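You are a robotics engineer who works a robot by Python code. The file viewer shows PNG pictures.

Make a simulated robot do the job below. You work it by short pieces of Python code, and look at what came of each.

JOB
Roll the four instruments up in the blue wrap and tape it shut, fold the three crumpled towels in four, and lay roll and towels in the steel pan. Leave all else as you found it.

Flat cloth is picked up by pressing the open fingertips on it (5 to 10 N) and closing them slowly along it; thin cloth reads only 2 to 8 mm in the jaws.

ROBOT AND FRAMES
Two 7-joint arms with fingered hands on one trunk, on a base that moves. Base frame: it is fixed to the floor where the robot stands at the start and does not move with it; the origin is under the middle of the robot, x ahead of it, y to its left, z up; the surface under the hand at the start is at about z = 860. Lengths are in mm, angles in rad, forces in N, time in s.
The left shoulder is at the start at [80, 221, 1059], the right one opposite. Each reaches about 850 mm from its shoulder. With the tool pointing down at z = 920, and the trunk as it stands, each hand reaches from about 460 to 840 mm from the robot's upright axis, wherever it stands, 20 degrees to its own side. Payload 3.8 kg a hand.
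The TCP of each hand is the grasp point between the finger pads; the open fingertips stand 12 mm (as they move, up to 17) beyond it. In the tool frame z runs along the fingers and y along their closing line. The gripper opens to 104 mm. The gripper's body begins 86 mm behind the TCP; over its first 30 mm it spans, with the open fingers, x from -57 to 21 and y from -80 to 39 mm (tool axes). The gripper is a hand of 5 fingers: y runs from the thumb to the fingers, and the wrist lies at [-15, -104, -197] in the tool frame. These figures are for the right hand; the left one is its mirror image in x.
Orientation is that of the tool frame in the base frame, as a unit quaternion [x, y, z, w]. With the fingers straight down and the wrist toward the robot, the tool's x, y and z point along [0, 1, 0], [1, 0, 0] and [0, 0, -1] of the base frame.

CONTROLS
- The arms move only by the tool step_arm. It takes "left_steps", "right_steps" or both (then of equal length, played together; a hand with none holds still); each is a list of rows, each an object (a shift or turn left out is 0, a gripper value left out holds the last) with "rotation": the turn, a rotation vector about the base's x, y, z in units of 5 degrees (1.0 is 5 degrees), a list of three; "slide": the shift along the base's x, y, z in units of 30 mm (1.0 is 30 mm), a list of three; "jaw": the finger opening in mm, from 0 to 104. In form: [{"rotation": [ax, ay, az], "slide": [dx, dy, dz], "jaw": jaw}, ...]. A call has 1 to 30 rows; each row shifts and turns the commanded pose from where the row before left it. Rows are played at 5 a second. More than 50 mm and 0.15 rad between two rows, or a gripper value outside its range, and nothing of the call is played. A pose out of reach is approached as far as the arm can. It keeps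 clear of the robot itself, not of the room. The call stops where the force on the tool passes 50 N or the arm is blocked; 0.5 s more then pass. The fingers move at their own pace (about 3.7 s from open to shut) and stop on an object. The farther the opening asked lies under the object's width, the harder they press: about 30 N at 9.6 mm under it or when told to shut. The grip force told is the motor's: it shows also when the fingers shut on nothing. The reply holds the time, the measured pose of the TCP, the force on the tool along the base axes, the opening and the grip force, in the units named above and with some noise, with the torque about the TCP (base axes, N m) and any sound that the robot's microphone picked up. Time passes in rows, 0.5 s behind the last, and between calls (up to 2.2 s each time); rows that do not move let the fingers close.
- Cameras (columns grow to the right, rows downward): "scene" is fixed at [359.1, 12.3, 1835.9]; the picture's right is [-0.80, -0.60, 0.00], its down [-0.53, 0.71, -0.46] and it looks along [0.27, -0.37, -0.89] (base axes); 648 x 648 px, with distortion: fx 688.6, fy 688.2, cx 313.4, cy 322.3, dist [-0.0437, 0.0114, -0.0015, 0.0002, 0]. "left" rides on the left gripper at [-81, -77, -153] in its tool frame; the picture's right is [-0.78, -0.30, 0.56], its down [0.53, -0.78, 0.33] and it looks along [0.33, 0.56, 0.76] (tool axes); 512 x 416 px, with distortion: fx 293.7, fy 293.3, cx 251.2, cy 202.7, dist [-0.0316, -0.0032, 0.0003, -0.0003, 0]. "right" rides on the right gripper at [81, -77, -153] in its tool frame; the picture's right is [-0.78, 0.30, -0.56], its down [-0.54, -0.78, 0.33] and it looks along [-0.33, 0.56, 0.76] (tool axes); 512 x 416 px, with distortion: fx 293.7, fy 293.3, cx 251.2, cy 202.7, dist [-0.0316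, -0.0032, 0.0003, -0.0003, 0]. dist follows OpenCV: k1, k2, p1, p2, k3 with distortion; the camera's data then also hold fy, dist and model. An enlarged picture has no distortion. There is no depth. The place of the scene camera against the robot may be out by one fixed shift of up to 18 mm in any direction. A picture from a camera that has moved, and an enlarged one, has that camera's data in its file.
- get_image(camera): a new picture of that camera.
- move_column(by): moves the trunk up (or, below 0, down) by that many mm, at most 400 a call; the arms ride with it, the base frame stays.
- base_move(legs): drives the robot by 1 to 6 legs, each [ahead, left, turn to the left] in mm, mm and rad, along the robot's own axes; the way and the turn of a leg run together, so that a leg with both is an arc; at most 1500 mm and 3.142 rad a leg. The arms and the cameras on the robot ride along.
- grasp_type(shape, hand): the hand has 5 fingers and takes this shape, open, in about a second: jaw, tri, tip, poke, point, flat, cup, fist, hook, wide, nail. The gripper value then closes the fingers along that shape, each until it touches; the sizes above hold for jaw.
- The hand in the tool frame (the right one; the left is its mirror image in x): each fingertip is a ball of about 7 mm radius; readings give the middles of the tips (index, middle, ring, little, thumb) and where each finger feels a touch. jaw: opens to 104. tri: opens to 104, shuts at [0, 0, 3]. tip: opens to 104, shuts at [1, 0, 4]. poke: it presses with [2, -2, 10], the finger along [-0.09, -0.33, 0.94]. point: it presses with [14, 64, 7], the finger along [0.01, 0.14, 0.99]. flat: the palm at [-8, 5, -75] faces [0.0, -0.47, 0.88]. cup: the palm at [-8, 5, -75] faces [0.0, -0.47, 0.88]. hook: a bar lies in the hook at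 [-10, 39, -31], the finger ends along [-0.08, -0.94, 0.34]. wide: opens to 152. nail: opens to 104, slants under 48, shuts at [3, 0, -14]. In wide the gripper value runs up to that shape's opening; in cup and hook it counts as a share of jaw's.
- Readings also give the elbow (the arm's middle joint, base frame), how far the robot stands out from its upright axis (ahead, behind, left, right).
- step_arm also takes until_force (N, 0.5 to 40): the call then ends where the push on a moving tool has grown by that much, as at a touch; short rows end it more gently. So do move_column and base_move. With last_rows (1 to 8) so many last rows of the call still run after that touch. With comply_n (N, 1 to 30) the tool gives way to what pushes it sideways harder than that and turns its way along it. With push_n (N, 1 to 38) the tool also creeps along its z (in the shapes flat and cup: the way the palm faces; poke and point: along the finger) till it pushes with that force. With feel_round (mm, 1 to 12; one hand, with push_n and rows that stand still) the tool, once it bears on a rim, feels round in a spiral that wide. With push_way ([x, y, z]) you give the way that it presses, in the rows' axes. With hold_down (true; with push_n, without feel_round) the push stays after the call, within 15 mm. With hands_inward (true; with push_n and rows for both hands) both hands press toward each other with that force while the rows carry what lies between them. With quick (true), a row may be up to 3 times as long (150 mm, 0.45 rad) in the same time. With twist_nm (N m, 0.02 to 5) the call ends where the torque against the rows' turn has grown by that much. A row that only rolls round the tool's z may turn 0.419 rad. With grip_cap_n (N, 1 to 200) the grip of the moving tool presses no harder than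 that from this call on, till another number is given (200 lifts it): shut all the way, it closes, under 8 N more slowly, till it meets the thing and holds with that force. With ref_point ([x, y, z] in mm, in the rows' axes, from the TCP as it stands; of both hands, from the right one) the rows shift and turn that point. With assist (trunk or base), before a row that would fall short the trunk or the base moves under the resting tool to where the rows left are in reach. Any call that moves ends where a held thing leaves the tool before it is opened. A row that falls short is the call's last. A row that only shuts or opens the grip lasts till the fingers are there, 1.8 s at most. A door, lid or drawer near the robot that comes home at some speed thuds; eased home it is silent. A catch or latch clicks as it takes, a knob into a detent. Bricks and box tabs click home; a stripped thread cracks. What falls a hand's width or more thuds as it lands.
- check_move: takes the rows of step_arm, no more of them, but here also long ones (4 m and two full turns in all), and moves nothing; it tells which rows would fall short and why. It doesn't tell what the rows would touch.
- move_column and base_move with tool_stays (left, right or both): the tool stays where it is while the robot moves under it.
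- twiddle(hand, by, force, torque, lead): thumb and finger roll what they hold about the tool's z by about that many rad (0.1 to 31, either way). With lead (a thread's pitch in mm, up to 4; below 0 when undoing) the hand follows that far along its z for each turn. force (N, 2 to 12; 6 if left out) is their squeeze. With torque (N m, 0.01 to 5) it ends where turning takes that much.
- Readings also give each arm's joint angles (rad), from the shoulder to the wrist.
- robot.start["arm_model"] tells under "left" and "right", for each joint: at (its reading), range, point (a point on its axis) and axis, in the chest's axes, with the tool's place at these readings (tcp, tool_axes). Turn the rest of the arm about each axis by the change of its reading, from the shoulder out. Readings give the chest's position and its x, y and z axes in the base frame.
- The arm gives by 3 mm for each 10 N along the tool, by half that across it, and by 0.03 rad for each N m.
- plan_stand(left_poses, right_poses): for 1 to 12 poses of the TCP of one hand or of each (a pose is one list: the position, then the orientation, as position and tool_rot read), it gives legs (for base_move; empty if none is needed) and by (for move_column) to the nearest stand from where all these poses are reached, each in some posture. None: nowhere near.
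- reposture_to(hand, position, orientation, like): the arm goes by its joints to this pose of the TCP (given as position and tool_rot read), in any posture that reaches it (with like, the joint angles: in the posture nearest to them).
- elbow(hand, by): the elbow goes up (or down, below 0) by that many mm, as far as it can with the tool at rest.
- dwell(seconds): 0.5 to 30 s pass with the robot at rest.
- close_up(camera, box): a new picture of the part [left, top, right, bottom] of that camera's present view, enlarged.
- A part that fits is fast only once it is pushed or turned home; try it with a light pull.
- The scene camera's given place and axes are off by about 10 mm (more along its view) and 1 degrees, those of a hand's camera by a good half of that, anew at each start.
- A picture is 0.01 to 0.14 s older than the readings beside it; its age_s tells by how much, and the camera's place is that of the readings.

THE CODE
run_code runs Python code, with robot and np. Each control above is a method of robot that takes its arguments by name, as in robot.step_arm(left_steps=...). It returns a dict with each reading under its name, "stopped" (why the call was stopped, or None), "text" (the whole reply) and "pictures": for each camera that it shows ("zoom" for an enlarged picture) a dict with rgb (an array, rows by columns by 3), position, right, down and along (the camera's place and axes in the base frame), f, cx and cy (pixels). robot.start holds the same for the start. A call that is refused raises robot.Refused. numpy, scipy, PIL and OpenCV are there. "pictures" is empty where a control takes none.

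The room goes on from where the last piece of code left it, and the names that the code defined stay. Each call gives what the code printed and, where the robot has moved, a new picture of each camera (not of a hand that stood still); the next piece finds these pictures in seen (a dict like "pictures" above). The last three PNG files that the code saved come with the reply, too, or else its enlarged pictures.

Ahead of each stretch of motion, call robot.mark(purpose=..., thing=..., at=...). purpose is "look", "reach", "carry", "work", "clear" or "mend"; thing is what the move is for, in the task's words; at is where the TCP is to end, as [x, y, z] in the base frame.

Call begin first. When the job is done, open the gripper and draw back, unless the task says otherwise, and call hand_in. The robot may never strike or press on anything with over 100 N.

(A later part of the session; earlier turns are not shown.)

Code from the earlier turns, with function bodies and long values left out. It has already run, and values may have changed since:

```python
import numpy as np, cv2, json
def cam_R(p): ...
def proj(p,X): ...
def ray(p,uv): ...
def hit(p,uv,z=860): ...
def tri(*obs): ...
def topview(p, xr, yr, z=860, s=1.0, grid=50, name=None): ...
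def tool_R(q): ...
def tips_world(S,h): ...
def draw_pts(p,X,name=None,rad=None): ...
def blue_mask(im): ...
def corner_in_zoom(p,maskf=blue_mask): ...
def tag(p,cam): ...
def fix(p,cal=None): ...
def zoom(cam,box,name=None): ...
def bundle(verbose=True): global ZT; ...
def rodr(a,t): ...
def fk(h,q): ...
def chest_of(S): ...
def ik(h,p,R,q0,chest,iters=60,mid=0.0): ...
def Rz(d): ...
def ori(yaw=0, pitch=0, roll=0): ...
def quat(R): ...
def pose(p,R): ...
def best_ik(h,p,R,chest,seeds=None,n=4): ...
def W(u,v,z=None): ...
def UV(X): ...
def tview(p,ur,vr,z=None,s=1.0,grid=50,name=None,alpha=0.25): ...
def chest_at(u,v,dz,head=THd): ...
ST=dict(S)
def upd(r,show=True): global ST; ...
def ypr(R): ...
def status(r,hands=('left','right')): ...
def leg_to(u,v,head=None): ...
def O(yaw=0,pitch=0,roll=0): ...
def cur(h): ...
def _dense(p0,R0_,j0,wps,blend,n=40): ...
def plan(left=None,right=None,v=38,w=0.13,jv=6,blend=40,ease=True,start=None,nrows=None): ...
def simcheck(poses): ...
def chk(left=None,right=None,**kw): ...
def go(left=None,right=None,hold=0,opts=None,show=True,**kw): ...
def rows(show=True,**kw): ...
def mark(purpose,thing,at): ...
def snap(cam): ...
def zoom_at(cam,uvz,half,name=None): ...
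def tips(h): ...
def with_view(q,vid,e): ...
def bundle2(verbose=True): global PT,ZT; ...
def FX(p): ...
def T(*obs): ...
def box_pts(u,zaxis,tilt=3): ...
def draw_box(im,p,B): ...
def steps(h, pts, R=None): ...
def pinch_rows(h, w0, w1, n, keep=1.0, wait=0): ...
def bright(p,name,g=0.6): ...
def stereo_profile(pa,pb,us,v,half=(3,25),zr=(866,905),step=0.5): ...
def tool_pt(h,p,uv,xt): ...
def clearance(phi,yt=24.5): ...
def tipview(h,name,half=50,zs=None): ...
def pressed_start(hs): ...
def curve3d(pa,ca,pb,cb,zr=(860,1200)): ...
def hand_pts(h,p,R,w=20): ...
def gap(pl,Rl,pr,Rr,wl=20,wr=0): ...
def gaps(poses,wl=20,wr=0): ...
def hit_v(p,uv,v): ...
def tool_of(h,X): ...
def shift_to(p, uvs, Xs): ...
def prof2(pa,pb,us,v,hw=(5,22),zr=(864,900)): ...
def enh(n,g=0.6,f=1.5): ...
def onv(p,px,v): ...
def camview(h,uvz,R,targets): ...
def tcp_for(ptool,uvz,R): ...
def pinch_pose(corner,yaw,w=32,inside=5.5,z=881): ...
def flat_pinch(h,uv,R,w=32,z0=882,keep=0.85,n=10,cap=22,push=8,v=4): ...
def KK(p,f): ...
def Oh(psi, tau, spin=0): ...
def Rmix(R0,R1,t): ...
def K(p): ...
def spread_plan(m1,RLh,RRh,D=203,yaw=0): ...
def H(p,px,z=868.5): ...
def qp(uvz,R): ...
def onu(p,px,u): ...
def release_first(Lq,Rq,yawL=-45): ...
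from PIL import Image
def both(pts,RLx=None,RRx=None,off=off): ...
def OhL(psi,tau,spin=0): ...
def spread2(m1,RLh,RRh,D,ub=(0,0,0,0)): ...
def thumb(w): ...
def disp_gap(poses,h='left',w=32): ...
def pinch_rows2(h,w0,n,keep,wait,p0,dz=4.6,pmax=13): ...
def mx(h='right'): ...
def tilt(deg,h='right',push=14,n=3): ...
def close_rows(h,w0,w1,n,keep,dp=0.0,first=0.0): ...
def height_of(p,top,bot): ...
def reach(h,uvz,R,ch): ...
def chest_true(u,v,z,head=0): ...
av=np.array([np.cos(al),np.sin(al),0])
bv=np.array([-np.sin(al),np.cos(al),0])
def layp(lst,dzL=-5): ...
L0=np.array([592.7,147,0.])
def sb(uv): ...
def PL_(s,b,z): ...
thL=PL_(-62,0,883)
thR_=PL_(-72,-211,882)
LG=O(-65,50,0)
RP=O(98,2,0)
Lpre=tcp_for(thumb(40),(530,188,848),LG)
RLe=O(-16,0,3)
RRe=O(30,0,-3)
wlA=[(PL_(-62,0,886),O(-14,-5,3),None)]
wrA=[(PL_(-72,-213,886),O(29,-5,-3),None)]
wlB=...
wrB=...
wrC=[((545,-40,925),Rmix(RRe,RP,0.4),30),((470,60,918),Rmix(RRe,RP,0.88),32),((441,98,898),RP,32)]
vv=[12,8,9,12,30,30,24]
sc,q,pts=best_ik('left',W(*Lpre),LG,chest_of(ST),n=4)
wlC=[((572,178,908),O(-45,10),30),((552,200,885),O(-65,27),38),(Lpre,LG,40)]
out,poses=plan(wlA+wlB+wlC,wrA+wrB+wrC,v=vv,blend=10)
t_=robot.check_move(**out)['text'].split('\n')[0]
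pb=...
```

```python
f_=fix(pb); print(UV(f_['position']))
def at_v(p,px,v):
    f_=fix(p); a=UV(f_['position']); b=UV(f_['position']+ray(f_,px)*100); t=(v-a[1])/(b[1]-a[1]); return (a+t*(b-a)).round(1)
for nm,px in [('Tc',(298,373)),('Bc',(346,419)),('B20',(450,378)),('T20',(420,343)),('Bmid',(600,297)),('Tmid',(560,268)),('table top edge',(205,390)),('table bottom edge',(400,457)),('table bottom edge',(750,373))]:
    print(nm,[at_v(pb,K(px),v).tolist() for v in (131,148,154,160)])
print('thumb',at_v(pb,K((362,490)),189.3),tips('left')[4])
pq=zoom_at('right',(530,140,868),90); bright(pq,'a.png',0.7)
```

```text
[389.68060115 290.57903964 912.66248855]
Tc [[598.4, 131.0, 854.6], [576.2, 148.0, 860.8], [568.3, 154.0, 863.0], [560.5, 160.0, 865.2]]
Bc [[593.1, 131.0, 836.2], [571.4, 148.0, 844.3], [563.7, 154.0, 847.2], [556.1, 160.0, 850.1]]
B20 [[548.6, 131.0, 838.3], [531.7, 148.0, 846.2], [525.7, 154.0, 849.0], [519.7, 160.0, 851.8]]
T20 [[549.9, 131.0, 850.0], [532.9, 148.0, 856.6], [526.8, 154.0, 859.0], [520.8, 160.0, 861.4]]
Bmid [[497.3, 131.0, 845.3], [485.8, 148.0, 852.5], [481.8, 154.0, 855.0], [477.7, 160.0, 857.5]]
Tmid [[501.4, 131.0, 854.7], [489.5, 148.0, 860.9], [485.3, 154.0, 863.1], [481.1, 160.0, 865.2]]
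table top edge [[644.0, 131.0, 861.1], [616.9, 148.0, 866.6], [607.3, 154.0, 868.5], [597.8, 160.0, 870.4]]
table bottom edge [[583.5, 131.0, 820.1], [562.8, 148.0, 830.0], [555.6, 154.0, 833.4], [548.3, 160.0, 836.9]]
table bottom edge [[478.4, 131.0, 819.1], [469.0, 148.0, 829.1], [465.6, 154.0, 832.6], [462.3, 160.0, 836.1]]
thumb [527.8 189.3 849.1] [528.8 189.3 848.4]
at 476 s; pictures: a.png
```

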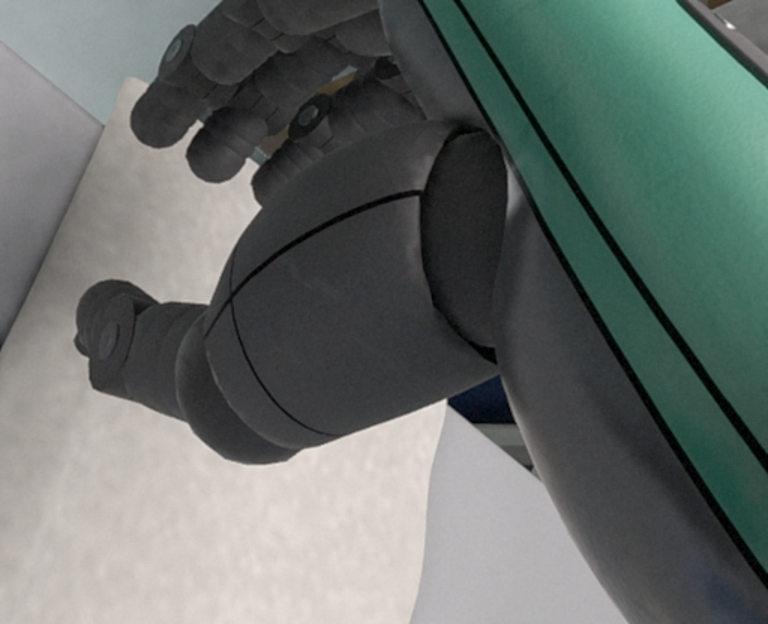

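```python
def th_pose(t,w_,R_): return (tcp_for(thumb(w_),t,R_),w_,R_)
ptsL=[th_pose((533,180,840),44,LG),th_pose((539,166,836),48,LG),th_pose((545,153,835),48,LG),th_pose((548,144.5,837),48,LG),th_pose((548,143,847),43,LG),th_pose((548,143,858),38,LG),th_pose((548,142,867),32,LG),th_pose((548.5,140,871),26,LG),th_pose((549,138,873),20,LG),th_pose((549,137,874),14,LG),th_pose((549,136.5,875),8,LG),th_pose((549,136,876),0,LG)]
Rp0=UV(cur('right')[0]); RP=O(98,1,0)
ptsR=[(Rp0+(np.array([443.5,92,884])-Rp0)*min(1,(i+1)/8),32 if i==0 else None,RP) for i in range(len(ptsL))]
print([np.round(p[0]).tolist() for p in ptsL])
print(robot.check_move(left_steps=steps('left',ptsL),right_steps=steps('right',ptsR))['text'])
```

```text
[[540.0, 165.0, 864.0], [546.0, 150.0, 862.0], [552.0, 137.0, 861.0], [555.0, 129.0, 863.0], [555.0, 129.0, 871.0], [554.0, 130.0, 880.0], [553.0, 131.0, 887.0], [553.0, 131.0, 888.0], [553.0, 130.0, 888.0], [552.0, 131.0, 887.0], [551.0, 132.0, 886.0], [550.0, 134.0, 883.0]]
every row is in reach
left fingertips at the last pose, as now bent (base frame): [[541.0, 161.0, 902.0], [556.0, 169.0, 902.0], [569.0, 179.0, 905.0], [577.0, 194.0, 914.0], [528.0, 195.0, 862.0]]
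right fingertips at the last pose, as now bent (base frame): [[423.0, 150.0, 880.0], [440.0, 154.0, 880.0], [456.0, 158.0, 884.0], [470.0, 163.0, 896.0], [440.0, 107.0, 880.0]]
at 476 s; pictures: scene
```

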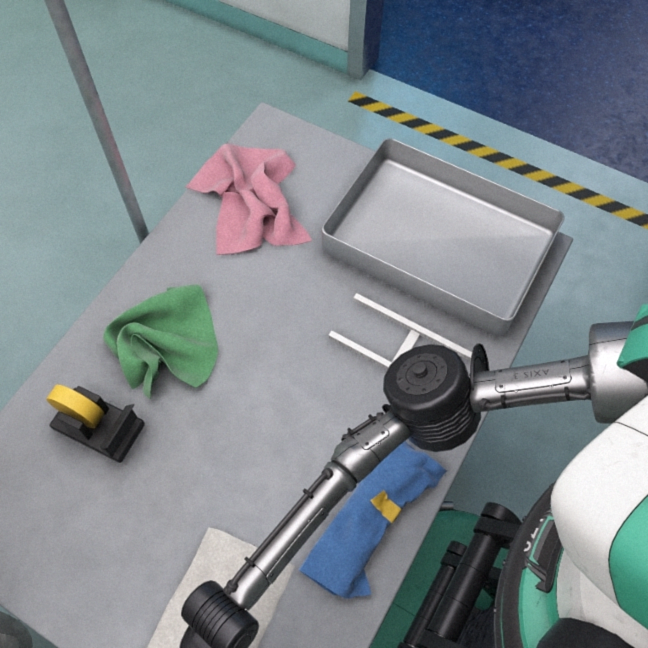

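```python
r=rows(left_steps=steps('left',ptsL[:7]),right_steps=steps('right',ptsR[:7]))
pb=zoom_at('left',(548,140,872),55); bright(pb,'b.png',0.75); print(tips('left'))
```

```text
t 478.1 stopped: None
  left uvz [553.  131.9 888. ] ypr [-65.   49.7  -0.1] F [1.2, 0.4, -1.5] w 33.5 gf 0.0 q [ 0.08  0.97 -0.18  1.14  2.62 -1.4  -1.92]
  right uvz [443.8  92.1 884.9] ypr [97.8  1.1 -0.1] F [0.0, -0.1, 0.3] w 30.0 gf 0.0 q [ 1.14 -0.32 -1.53  1.1   1.3  -0.9  -0.37]
  extra {"left joints allow a turn about the tool's z of": [1.396, -1.571], "right joints allow a turn about the tool's z of": [1.047, -0.175]}
[[555.4 112.7 902.6]
 [570.4 119.9 903.2]
 [585.3 129.6 905.8]
 [594.2 143.1 915.5]
 [546.9 142.9 867.7]]
at 478 s; pictures: scene, right, left, b.png
```

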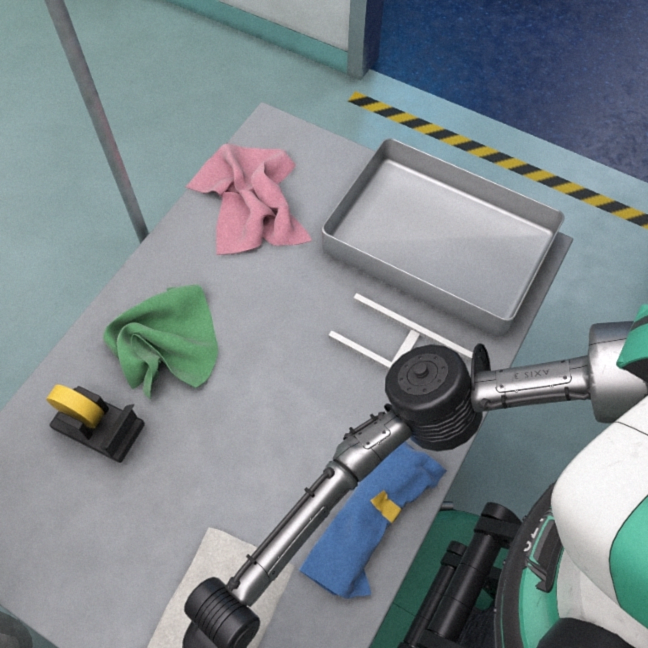

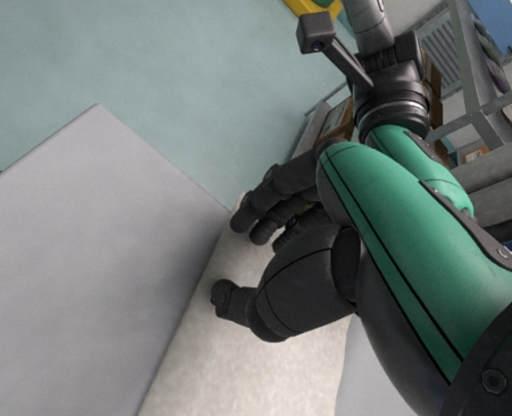

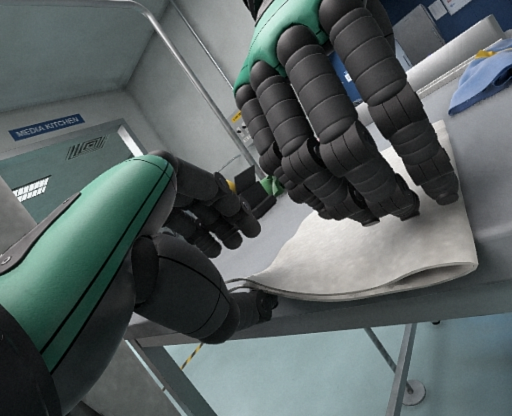

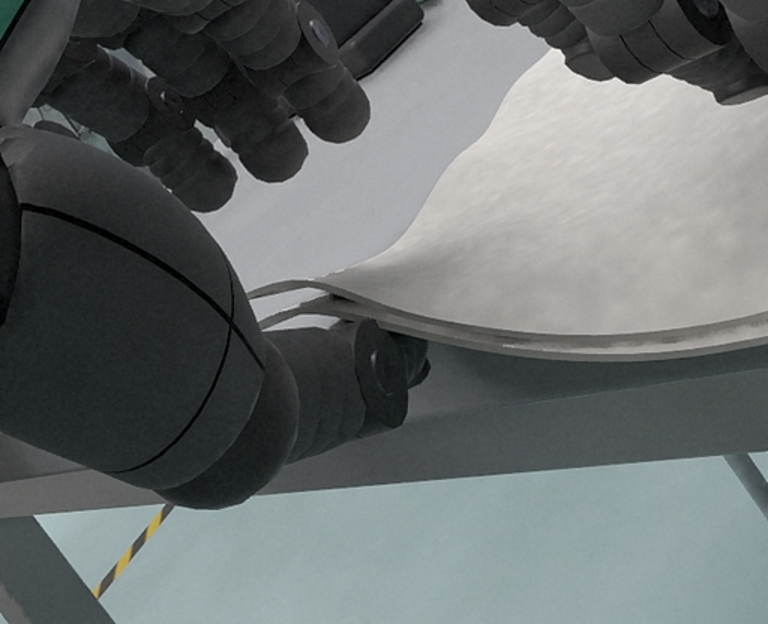

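```python
r=rows(left_steps=steps('left',ptsL[7:])+[{}],grip_cap_n=22)
pb=zoom_at('left',(548,138,878),55); bright(pb,'b.png',0.75)
mark('reach','white towel',(445,78,877))
r=go(None,[((443.8,92,881.5),RP,32)],v=4,show=False)
r=rows(right_steps=pinch_rows('right',32,0,10,keep=-0.85,wait=4)+[{}],push_n=8,grip_cap_n=22)
print(tips('right'),tips('left'))
pa=zoom_at('right',(450,90,875),65); bright(pa,'a.png',0.7)
pb2=zoom_at('left',(470,110,875),75); bright(pb2,'c.png',0.75)
```

```text
t 480.4 stopped: None
  left uvz [550.1 133.7 882.8] ypr [-65.   50.2  -0.1] F [1.2, 0.3, -1.3] w 0.0 gf 14.3 q [ 0.07  0.86 -0.02  1.12  2.47 -1.47 -1.87]
  extra {"left joints allow a turn about the tool's z of": [1.396, -1.571]}
t 484.5 stopped: None
  right uvz [444.6  81.1 874.9] ypr [97.8  1.5  0.4] F [0.2, 1.4, 9.0] w 3.5 gf 22.0 q [ 1.12 -0.28 -1.53  1.13  1.29 -0.89 -0.39]
  extra {"right joints allow a turn about the tool's z of": [1.047, -0.175]}
[[436.5  89.  870.8]
 [453.9  87.7 872.8]
 [471.1  89.  875.1]
 [484.9  92.5 887.9]
 [443.4  84.5 876.6]] [[545.1 124.2 883.2]
 [565.1 133.8 881.6]
 [575.6 144.2 882.3]
 [585.6 159.  892.1]
 [552.9 134.8 876.6]]
at 484 s; pictures: scene, right, left, b.png, a.png, c.png
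```

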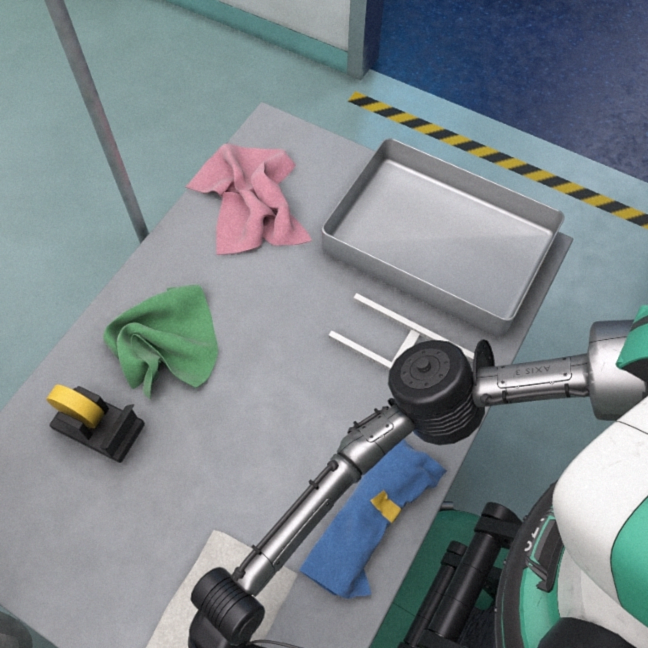

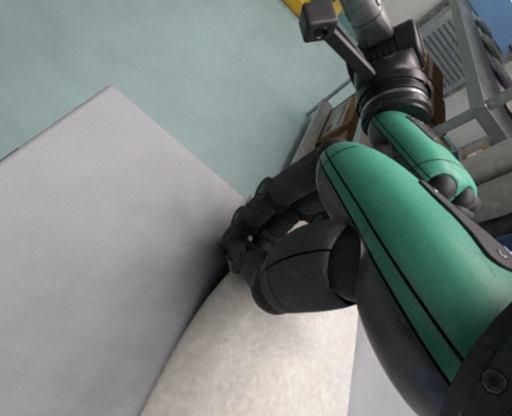

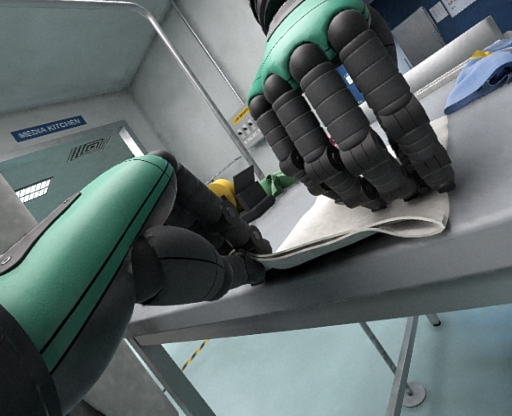

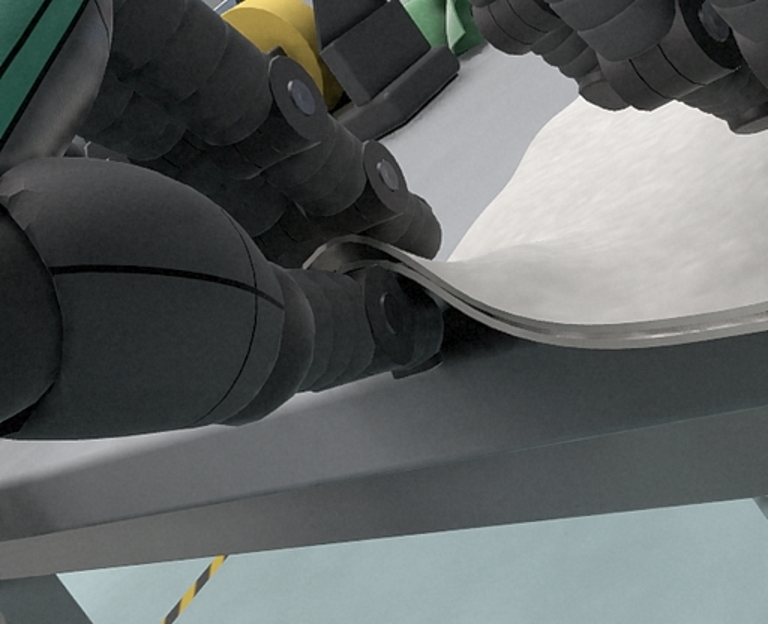

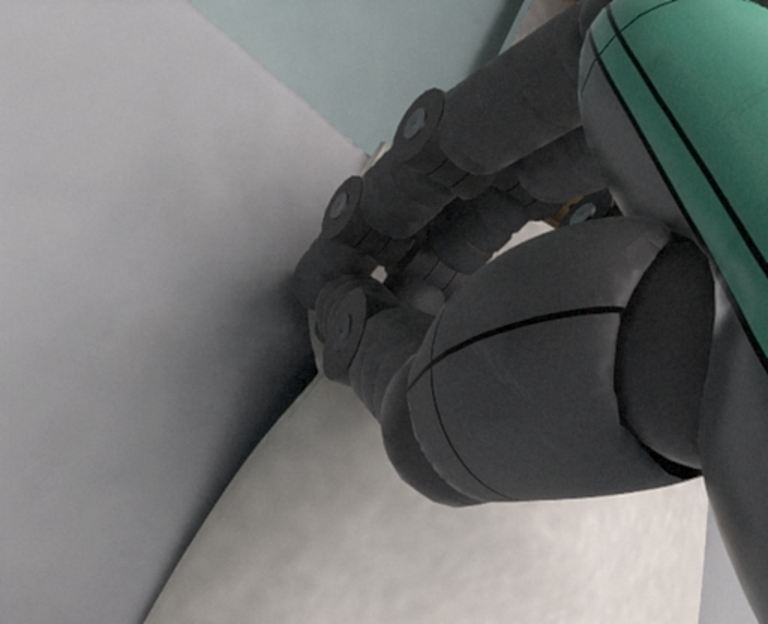

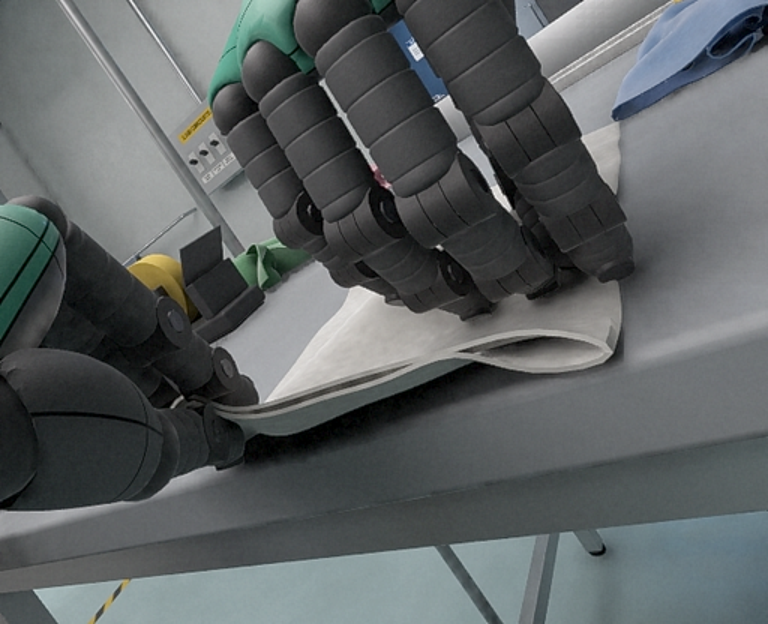

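```python
mark('work','white towel',(480,-280,1100))
r=go([((550,128,918),O(-65,44),None)],[((447,82,908),RP,None)],v=10,start=pressed_start(['right']))
print(tips('right'),tips('left'))
pa=zoom_at('right',(450,90,895),65); bright(pa,'a.png',0.7)
pb2=zoom_at('left',(480,110,895),85); bright(pb2,'c.png',0.75)
```

```text
t 485.2 stopped: stopped in row 2 (right hand): the held thing left the tool; the commanded pose is now the measured one
  left uvz [550.1 132.4 895. ] ypr [-64.9  48.3   0.4] F [0.9, 0.6, -1.2] w 0.0 gf 22.0 q [ 0.01  0.9   0.01  1.21  2.47 -1.41 -1.83]
  right uvz [446.6  79.  882.2] ypr [98.   0.7  0. ] F [0.1, -0.2, 0.1] w 0.0 gf 0.1 q [ 1.13 -0.27 -1.52  1.14  1.29 -0.91 -0.38]
  extra {"left joints allow a turn about the tool's z of": [1.571, -1.396], "right joints allow a turn about the tool's z of": [1.047, -0.349], 'stopped in row 2 (right hand)': 'the held thing left the tool; the commanded pose is now the measured one'}
[[439.7  86.7 877.3]
 [457.   84.6 879.2]
 [474.7  84.3 882.6]
 [488.2  86.7 894.3]
 [447.   77.6 880. ]] [[545.4 123.2 894.8]
 [565.3 133.  893.3]
 [575.7 143.6 894.3]
 [585.7 158.1 904.5]
 [553.1 134.1 888.6]]
at 485 s; pictures: scene, right, left, a.png, c.png
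```

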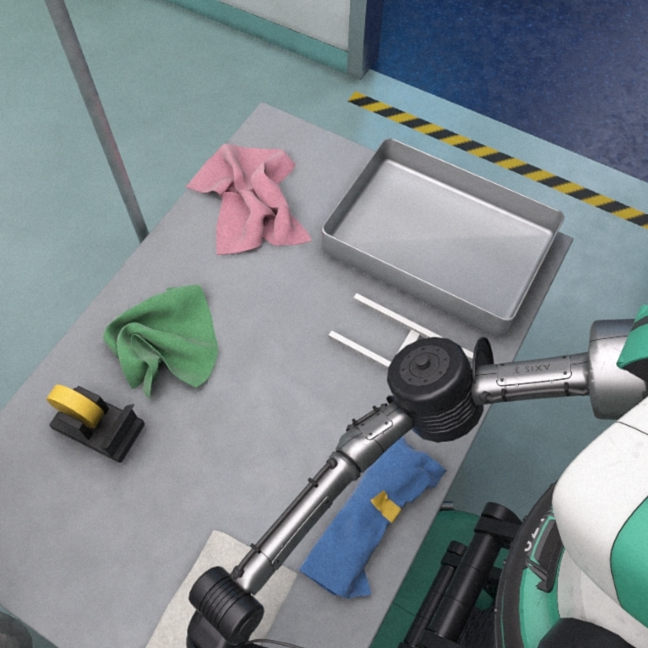

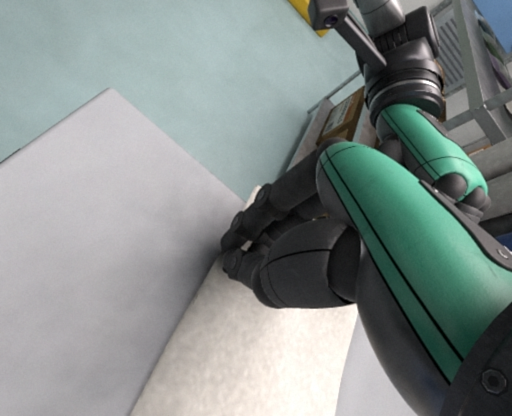

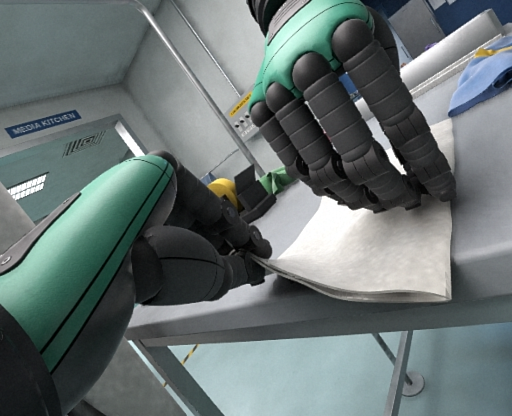

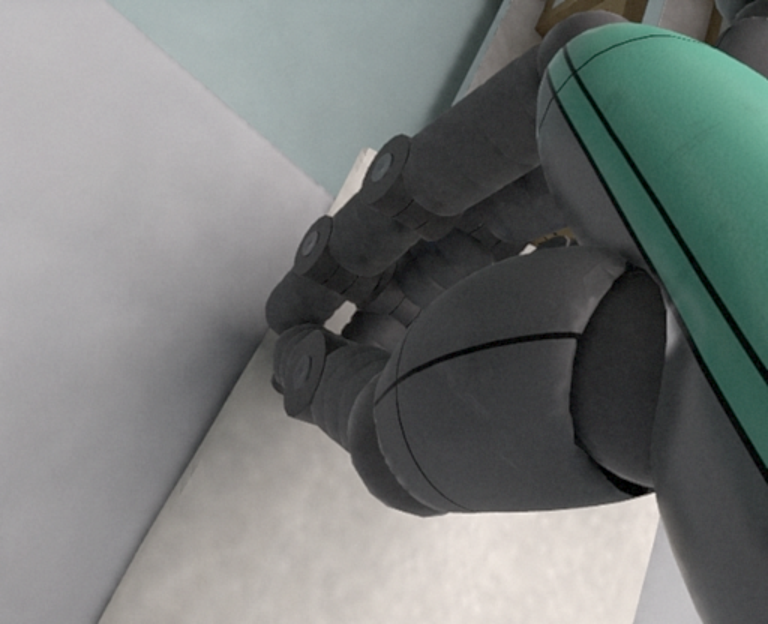

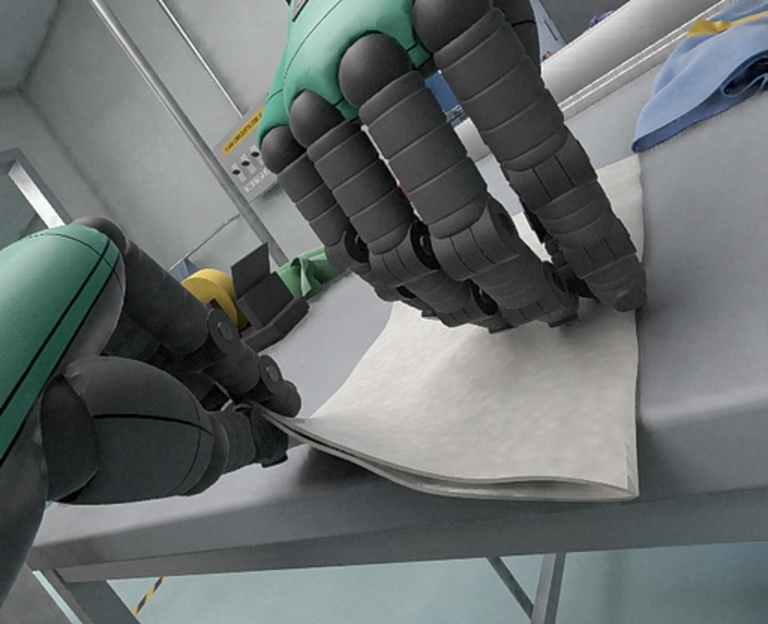

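```python
RRc=cur('right')[1]; LH=O(-35,32); RW=Oh(55,24)
wr=[((448,70,915),RRc,14),((462,-30,985),Rmix(RRc,RW,0.3),28),((495,-130,1035),Rmix(RRc,RW,0.7),40),((525,-178,1050),RW,44)]
wl=[((553,130,905),O(-65,46),None),((570,100,985),O(-65,28),None),((595,10,1085),O(-52,24),None),((605,-60,1132),LH,None)]
out,poses=plan(wl,wr,v=32,w=0.145,blend=30); print(gaps(poses,2,40)); chk(wl,wr,v=32,w=0.145,blend=30)
```

```text
[44, 44, 44, 47, 45, 49, 59, 73, 88, 99, 106, 111, 117, 121, 126, 128, 130, 131, 132, 133, 136, 135]
 sim left err 0.0 margin 0.2 q [ 0.29  0.98 -0.03  2.31  1.12 -0.92  0.13] elbow [ 225.  233. 1082.]
 sim right err 0.0 margin 0.09 q [-0.09  0.13 -0.79  2.42 -0.57 -1.09  1.77] elbow [ 136. -468.  941.]
 rows 21
every row is in reach
left fingertips at the last pose, as now bent (base frame): [[609.0, -18.0, 1129.0], [620.0, 2.0, 1128.0], [622.0, 16.0, 1130.0], [625.0, 32.0, 1142.0], [607.0, -4.0, 1125.0]]
right fingertips at the last pose, as now bent (base frame): [[548.0, -129.0, 1055.0], [541.0, -134.0, 1039.0], [533.0, -142.0, 1025.0], [526.0, -158.0, 1017.0], [537.0, -128.0, 1049.0]]
at 485 s; pictures: scene
```

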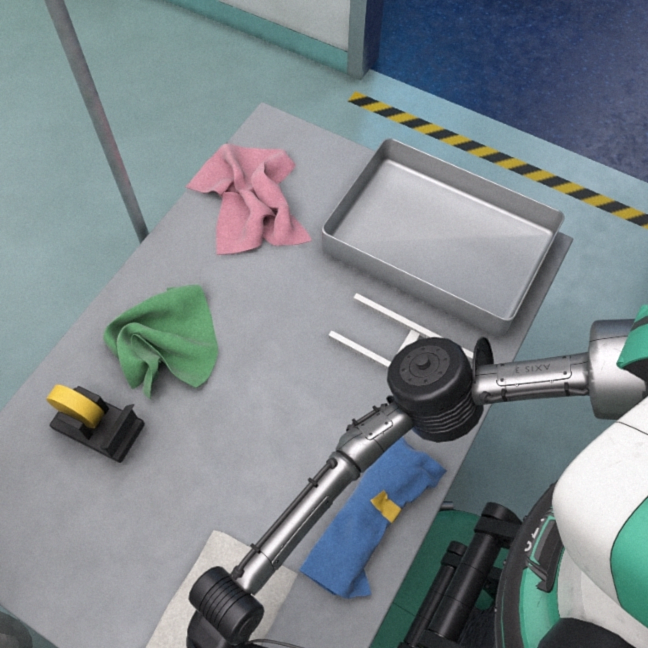

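```python
wr=[((448,70,915),RRc,14),((468,-30,985),Rmix(RRc,RW,0.3),28),((515,-128,1035),Rmix(RRc,RW,0.7),40),((548,-176,1050),RW,44)]
wl=[((553,130,905),O(-65,46),None),((575,100,985),O(-65,28),None),((612,10,1085),O(-52,24),None),((628,-60,1132),LH,None)]
mark('work','white towel',(628,-60,1132))
r=go(wl,wr,v=32,w=0.145,blend=30,hold=3)
pa=zoom_at('right',(595,-100,1050),120); bright(pa,'a.png',0.75)
pc=zoom_at('scene',(600,-90,1040),130); bright(pc,'c.png',0.9)
pb=zoom_at('left',(600,-90,1040),130); bright(pb,'b.png',0.8)
```

```text
t 490.3 stopped: None
  left uvz [ 628.3  -59.3 1131.7] ypr [-35.1  31.9   0.3] F [0.3, 0.5, -1.1] w 0.0 gf 22.5 q [ 0.58  1.26 -0.4   2.23  1.18 -0.66  0.26]
  right uvz [ 547.9 -176.1 1049.7] ypr [-35.1   0.2  65.9] F [-0.6, -1.3, -1.4] w 42.1 gf 0.1 q [ 0.07  0.2  -0.81  2.36 -0.51 -1.16  1.87]
  extra {'left_mean force': [0.54, 0.55, -0.93], 'right_mean force': [-0.72, -1.45, -1.18], "left joints allow a turn about the tool's z of": [3.316, -2.443], "right joints allow a turn about the tool's z of": [0.524, -6.283]}
at 491 s; pictures: scene, right, left, a.png, c.png, b.png
```

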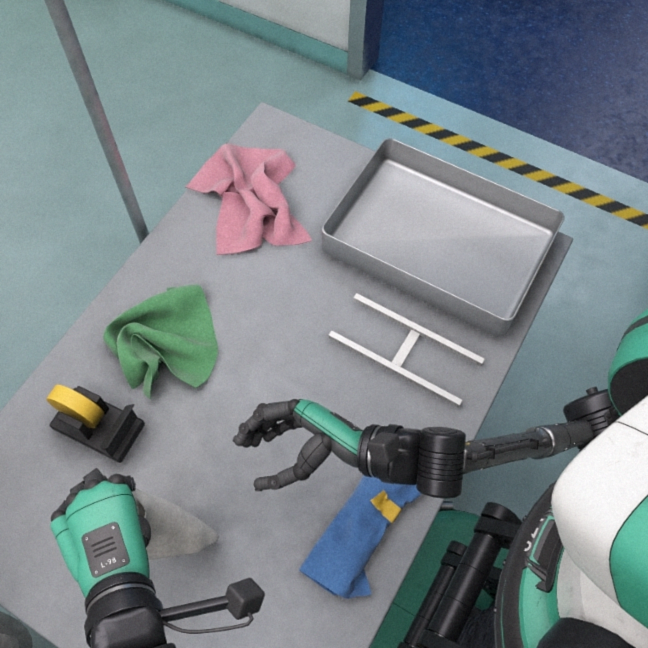

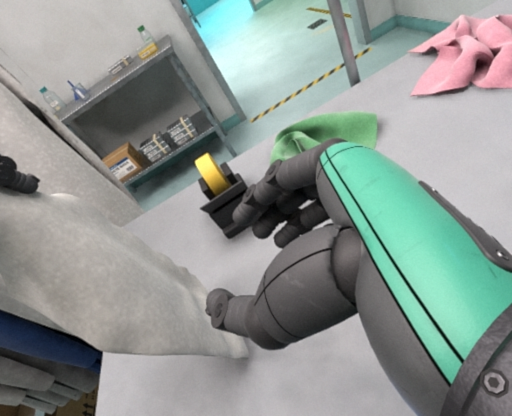

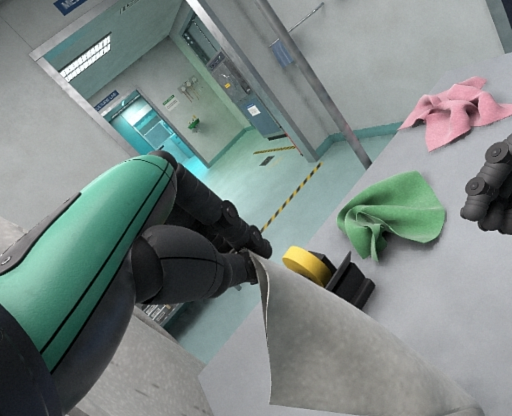

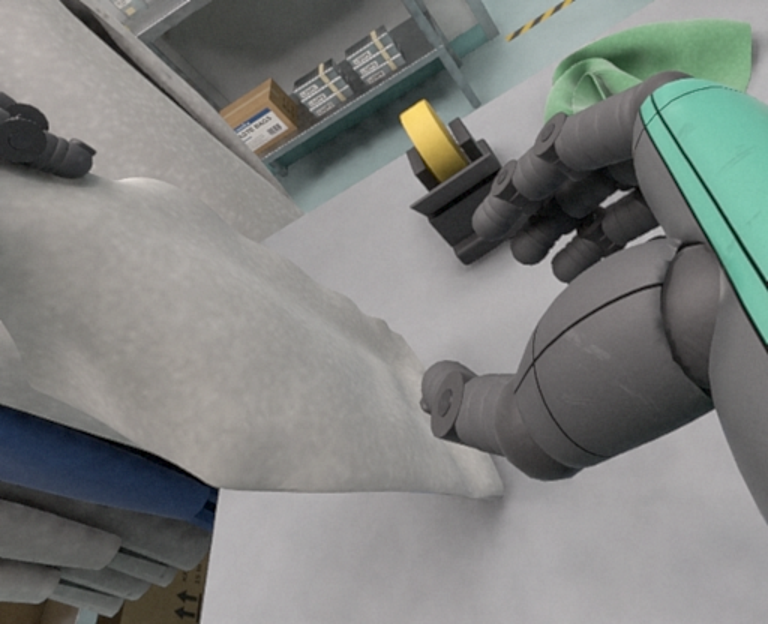

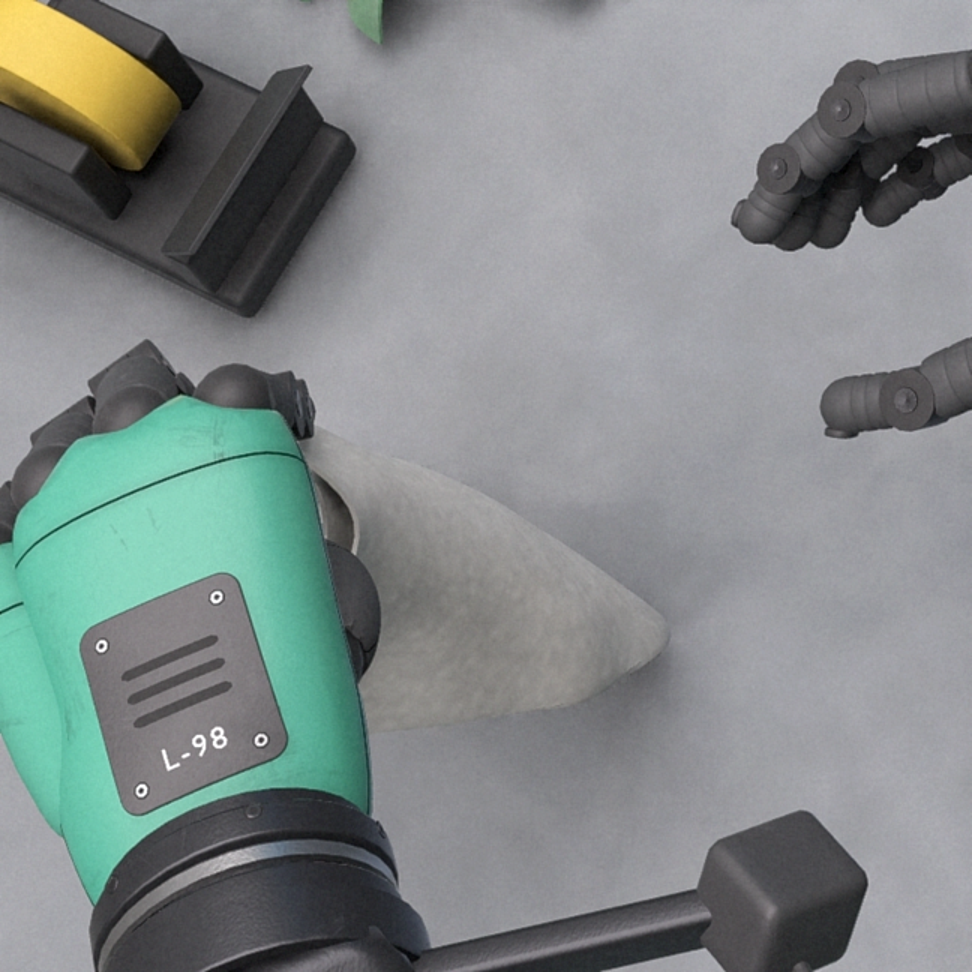

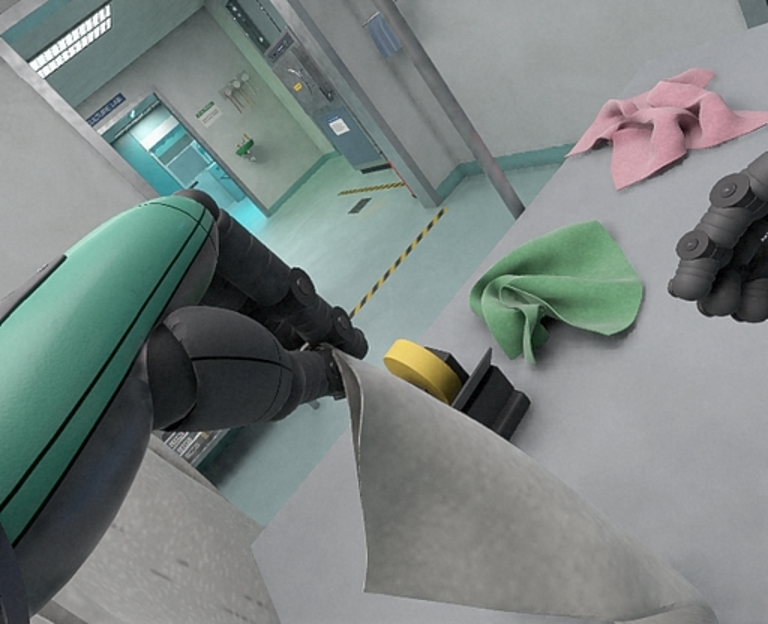

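```python
print('fold corner',T((pb,K((366,592))),(pa,K((220,487)))))
se=[(220,487),(170,460),(100,432),(50,417),(0,403)]
print(curve3d(pb,[K(p) for p in [(365,560),(363,520),(360,480)]],pa,[K(p) for p in se],(980,1130)))
fe=[(220,487),(300,490),(380,492),(440,495),(500,497)]
print(curve3d(pb,[K(p) for p in [(420,599),(500,609),(580,620)]],pa,[K(p) for p in fe],(880,1080)))
print('bottom',T((pc,K((668,640))),(pa,K((502,490)))))
print(UV(fix(pa)['position']),UV(fix(pb)['position']))
```

```text
fold corner (array([ 609.1,    3.7, 1013.3]), array([34.7, 34.7]))
[[ 579.4  -16.8 1104.    19.6]
 [ 580.8  -25.4 1113.    38.4]
 [ 582.7  -33.8 1122.    58.8]]
[[ 623.    -7.8 1020.    71. ]
 [ 585.5  -31.1 1028.    42.9]
 [ 557.6  -48.  1034.    15.5]]
bottom (array([570.5, -95. , 884.1]), array([2.7, 2.7]))
[ 426.55888516 -224.10267925 1178.55535859] [ 460.32440965  -44.16216564 1223.16387274]
at 491 s; pictures: none, as the robot has not moved
```

```python
P0=W(*tips('left')[4]); f_=fix(pb); print(tips('left'))
for d in (170,185,200,215,230,245,260):
    X=f_['position']+ray(f_,K((366,592)))*d; print(d,UV(X).round(),round(np.linalg.norm(X-P0)),np.round(proj(fix(pa),X)*1.5),np.round(proj(fix(pc),X)*1.5))
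pr=snap('right'); bright(pr,'a.png',1.0); pq=zoom('left',[215,235,435,414]); bright(pq,'b.png',0.9)
```

```text
[[ 628.6  -69.5 1129.8]
 [ 640.7  -50.9 1128.4]
 [ 644.8  -36.8 1130.8]
 [ 649.   -21.1 1143. ]
 [ 629.1  -55.5 1124.6]]
170 [ 574.  -11. 1101.] 74 [-18. 398.] [334. 760.]
185 [ 584.   -8. 1091.] 74 [ 21. 390.] [305. 755.]
200 [ 594.   -5. 1080.] 76 [ 55. 383.] [276. 751.]
215 [ 604.   -2. 1069.] 81 [ 84. 377.] [248. 746.]
230 [ 614.    1. 1058.] 88 [110. 371.] [221. 741.]
245 [ 624.    4. 1048.] 97 [133. 366.] [194. 737.]
260 [ 634.    7. 1037.] 108 [153. 362.] [169. 733.]
at 491 s; pictures: a.png, b.png
```

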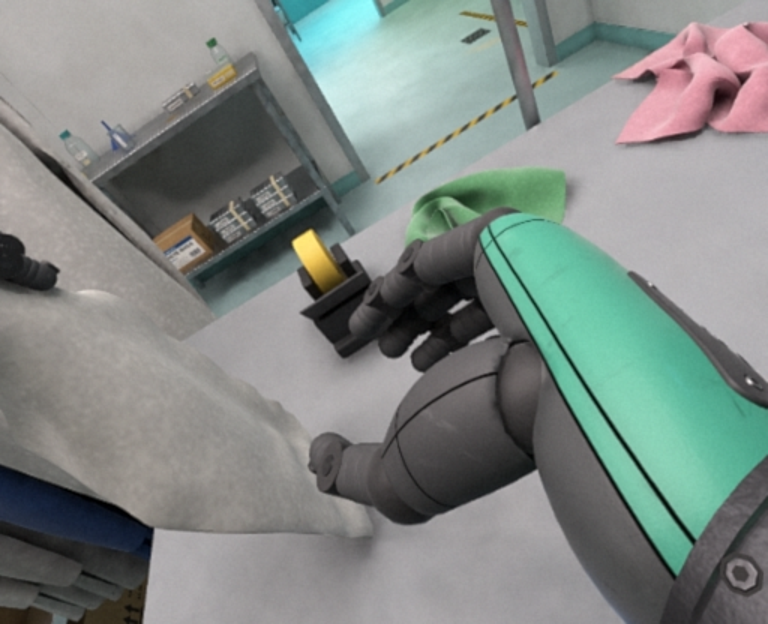

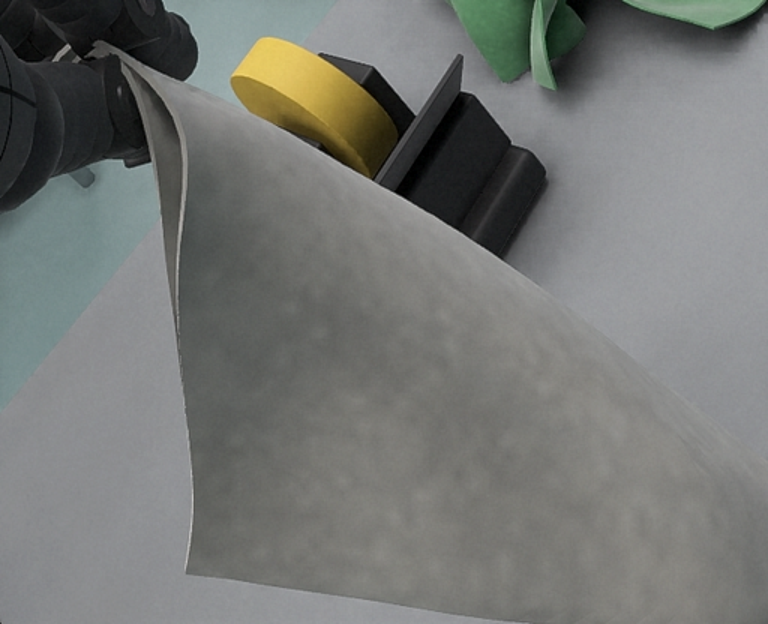

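```python
fe=[(0,403),(100,432),(220,487),(300,490),(380,492),(440,495),(500,497)]
print(curve3d(pc,[K(p) for p in [(368,728),(430,724),(500,715),(560,708),(610,685),(660,655)]],pa,[K(p) for p in fe],(870,1130)))
print(curve3d(pq,[K(p) for p in [(187,573),(280,588),(380,604),(480,619)]],pc,[K(p) for p in [(100,760),(368,728),(430,724),(500,715),(560,708),(610,685),(660,655)]],(870,1130)))
pz=zoom('right',[0,190,190,344]); im=pz['rgb'].astype(float); im=np.clip((im-60)*2.2,0,255).astype(np.uint8); Image.fromarray(im).resize((768,624),Image.BICUBIC).save('a.png')
pz2=zoom('right',[0,262,190,416]); im=pz2['rgb'].astype(float); im=np.clip((im-60)*2.2,0,255).astype(np.uint8); Image.fromarray(im).resize((768,624),Image.BICUBIC).save('b.png')
```

```text
[[ 571.9  -21.2 1101.     8.2]
 [ 563.3  -30.  1087.     0.4]
 [ 556.1  -41.5 1061.5    0.2]
 [ 576.4  -57.3  922.5    0. ]
 [ 548.2  -65.4 1008.     0.1]
 [ 535.6  -77.2 1033.     0.1]]
[[ 607.7   -1.2 1067.5    0.5]
 [ 596.3  -11.5 1060.     0.2]
 [ 586.2  -21.6 1050.5    0.1]
 [ 572.   -31.9 1048.5    0.2]]
at 491 s; pictures: a.png, b.png
```

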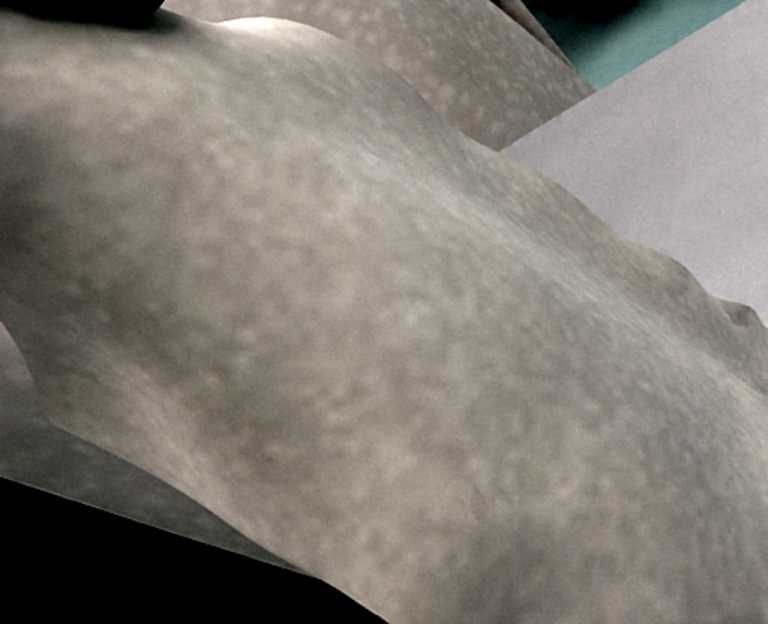

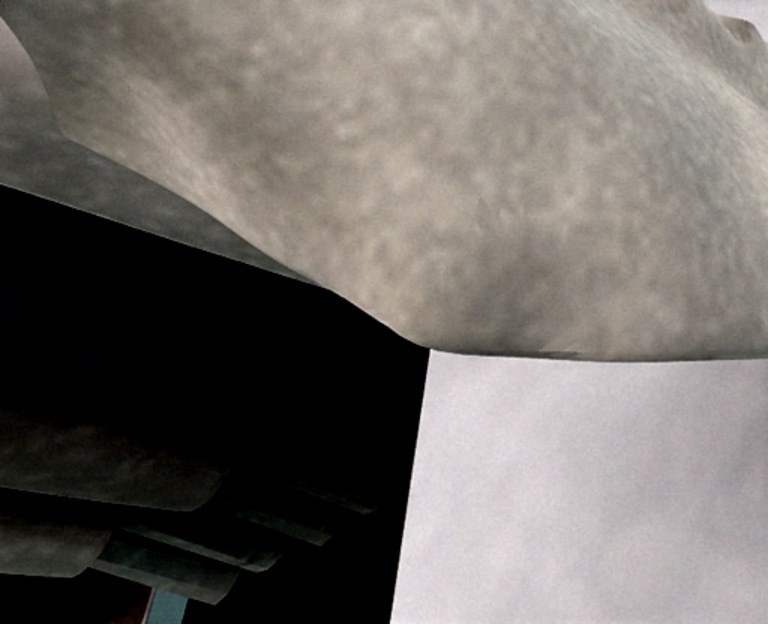

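```python
ps=zoom_at('scene',(600,-60,1020),220); bright(ps,'a.png',0.8)
pr=snap('right'); bright(pr,'b.png',0.8)
pl=snap('left'); bright(pl,'c.png',0.8)
print(UV(cur('left')[0]),UV(cur('right')[0]))
print(tips('left')); print(tips('right'))
print({k:v for k,v in ST.items() if 'joint' in k or 'elbow' in k or 'chest' in k})
```

```text
[ 628.32343141  -59.3370503  1131.7       ] [ 547.94539615 -176.13714212 1049.7       ]
[[ 628.6  -69.5 1129.8]
 [ 640.7  -50.9 1128.4]
 [ 644.8  -36.8 1130.8]
 [ 649.   -21.1 1143. ]
 [ 629.1  -55.5 1124.6]]
[[ 575.6 -188.  1053.1]
 [ 571.4 -193.2 1037.3]
 [ 565.2 -201.8 1025.3]
 [ 556.4 -216.7 1015.9]
 [ 525.6 -157.8 1048.7]]
{'left_joint angles': [0.583, 1.262, -0.405, 2.229, 1.182, -0.661, 0.262], 'left_elbow': [207.9, 283.9, 1159.9], 'right_joint angles': [0.068, 0.197, -0.808, 2.361, -0.508, -1.157, 1.871], 'right_elbow': [224.0, -471.0, 943.1], 'chest position': [139.3, -219.6, 1235.5], 'chest axes': [[0.9943, 0.088, -0.0605], [-0.0882, 0.9961, -0.0001], [0.0603, 0.0055, 0.9982]], "right joints allow a turn about the tool's z of": [0.524, -6.283], "left joints allow a turn about the tool's z of": [3.316, -2.443]}
at 491 s; pictures: a.png, b.png, c.png
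```

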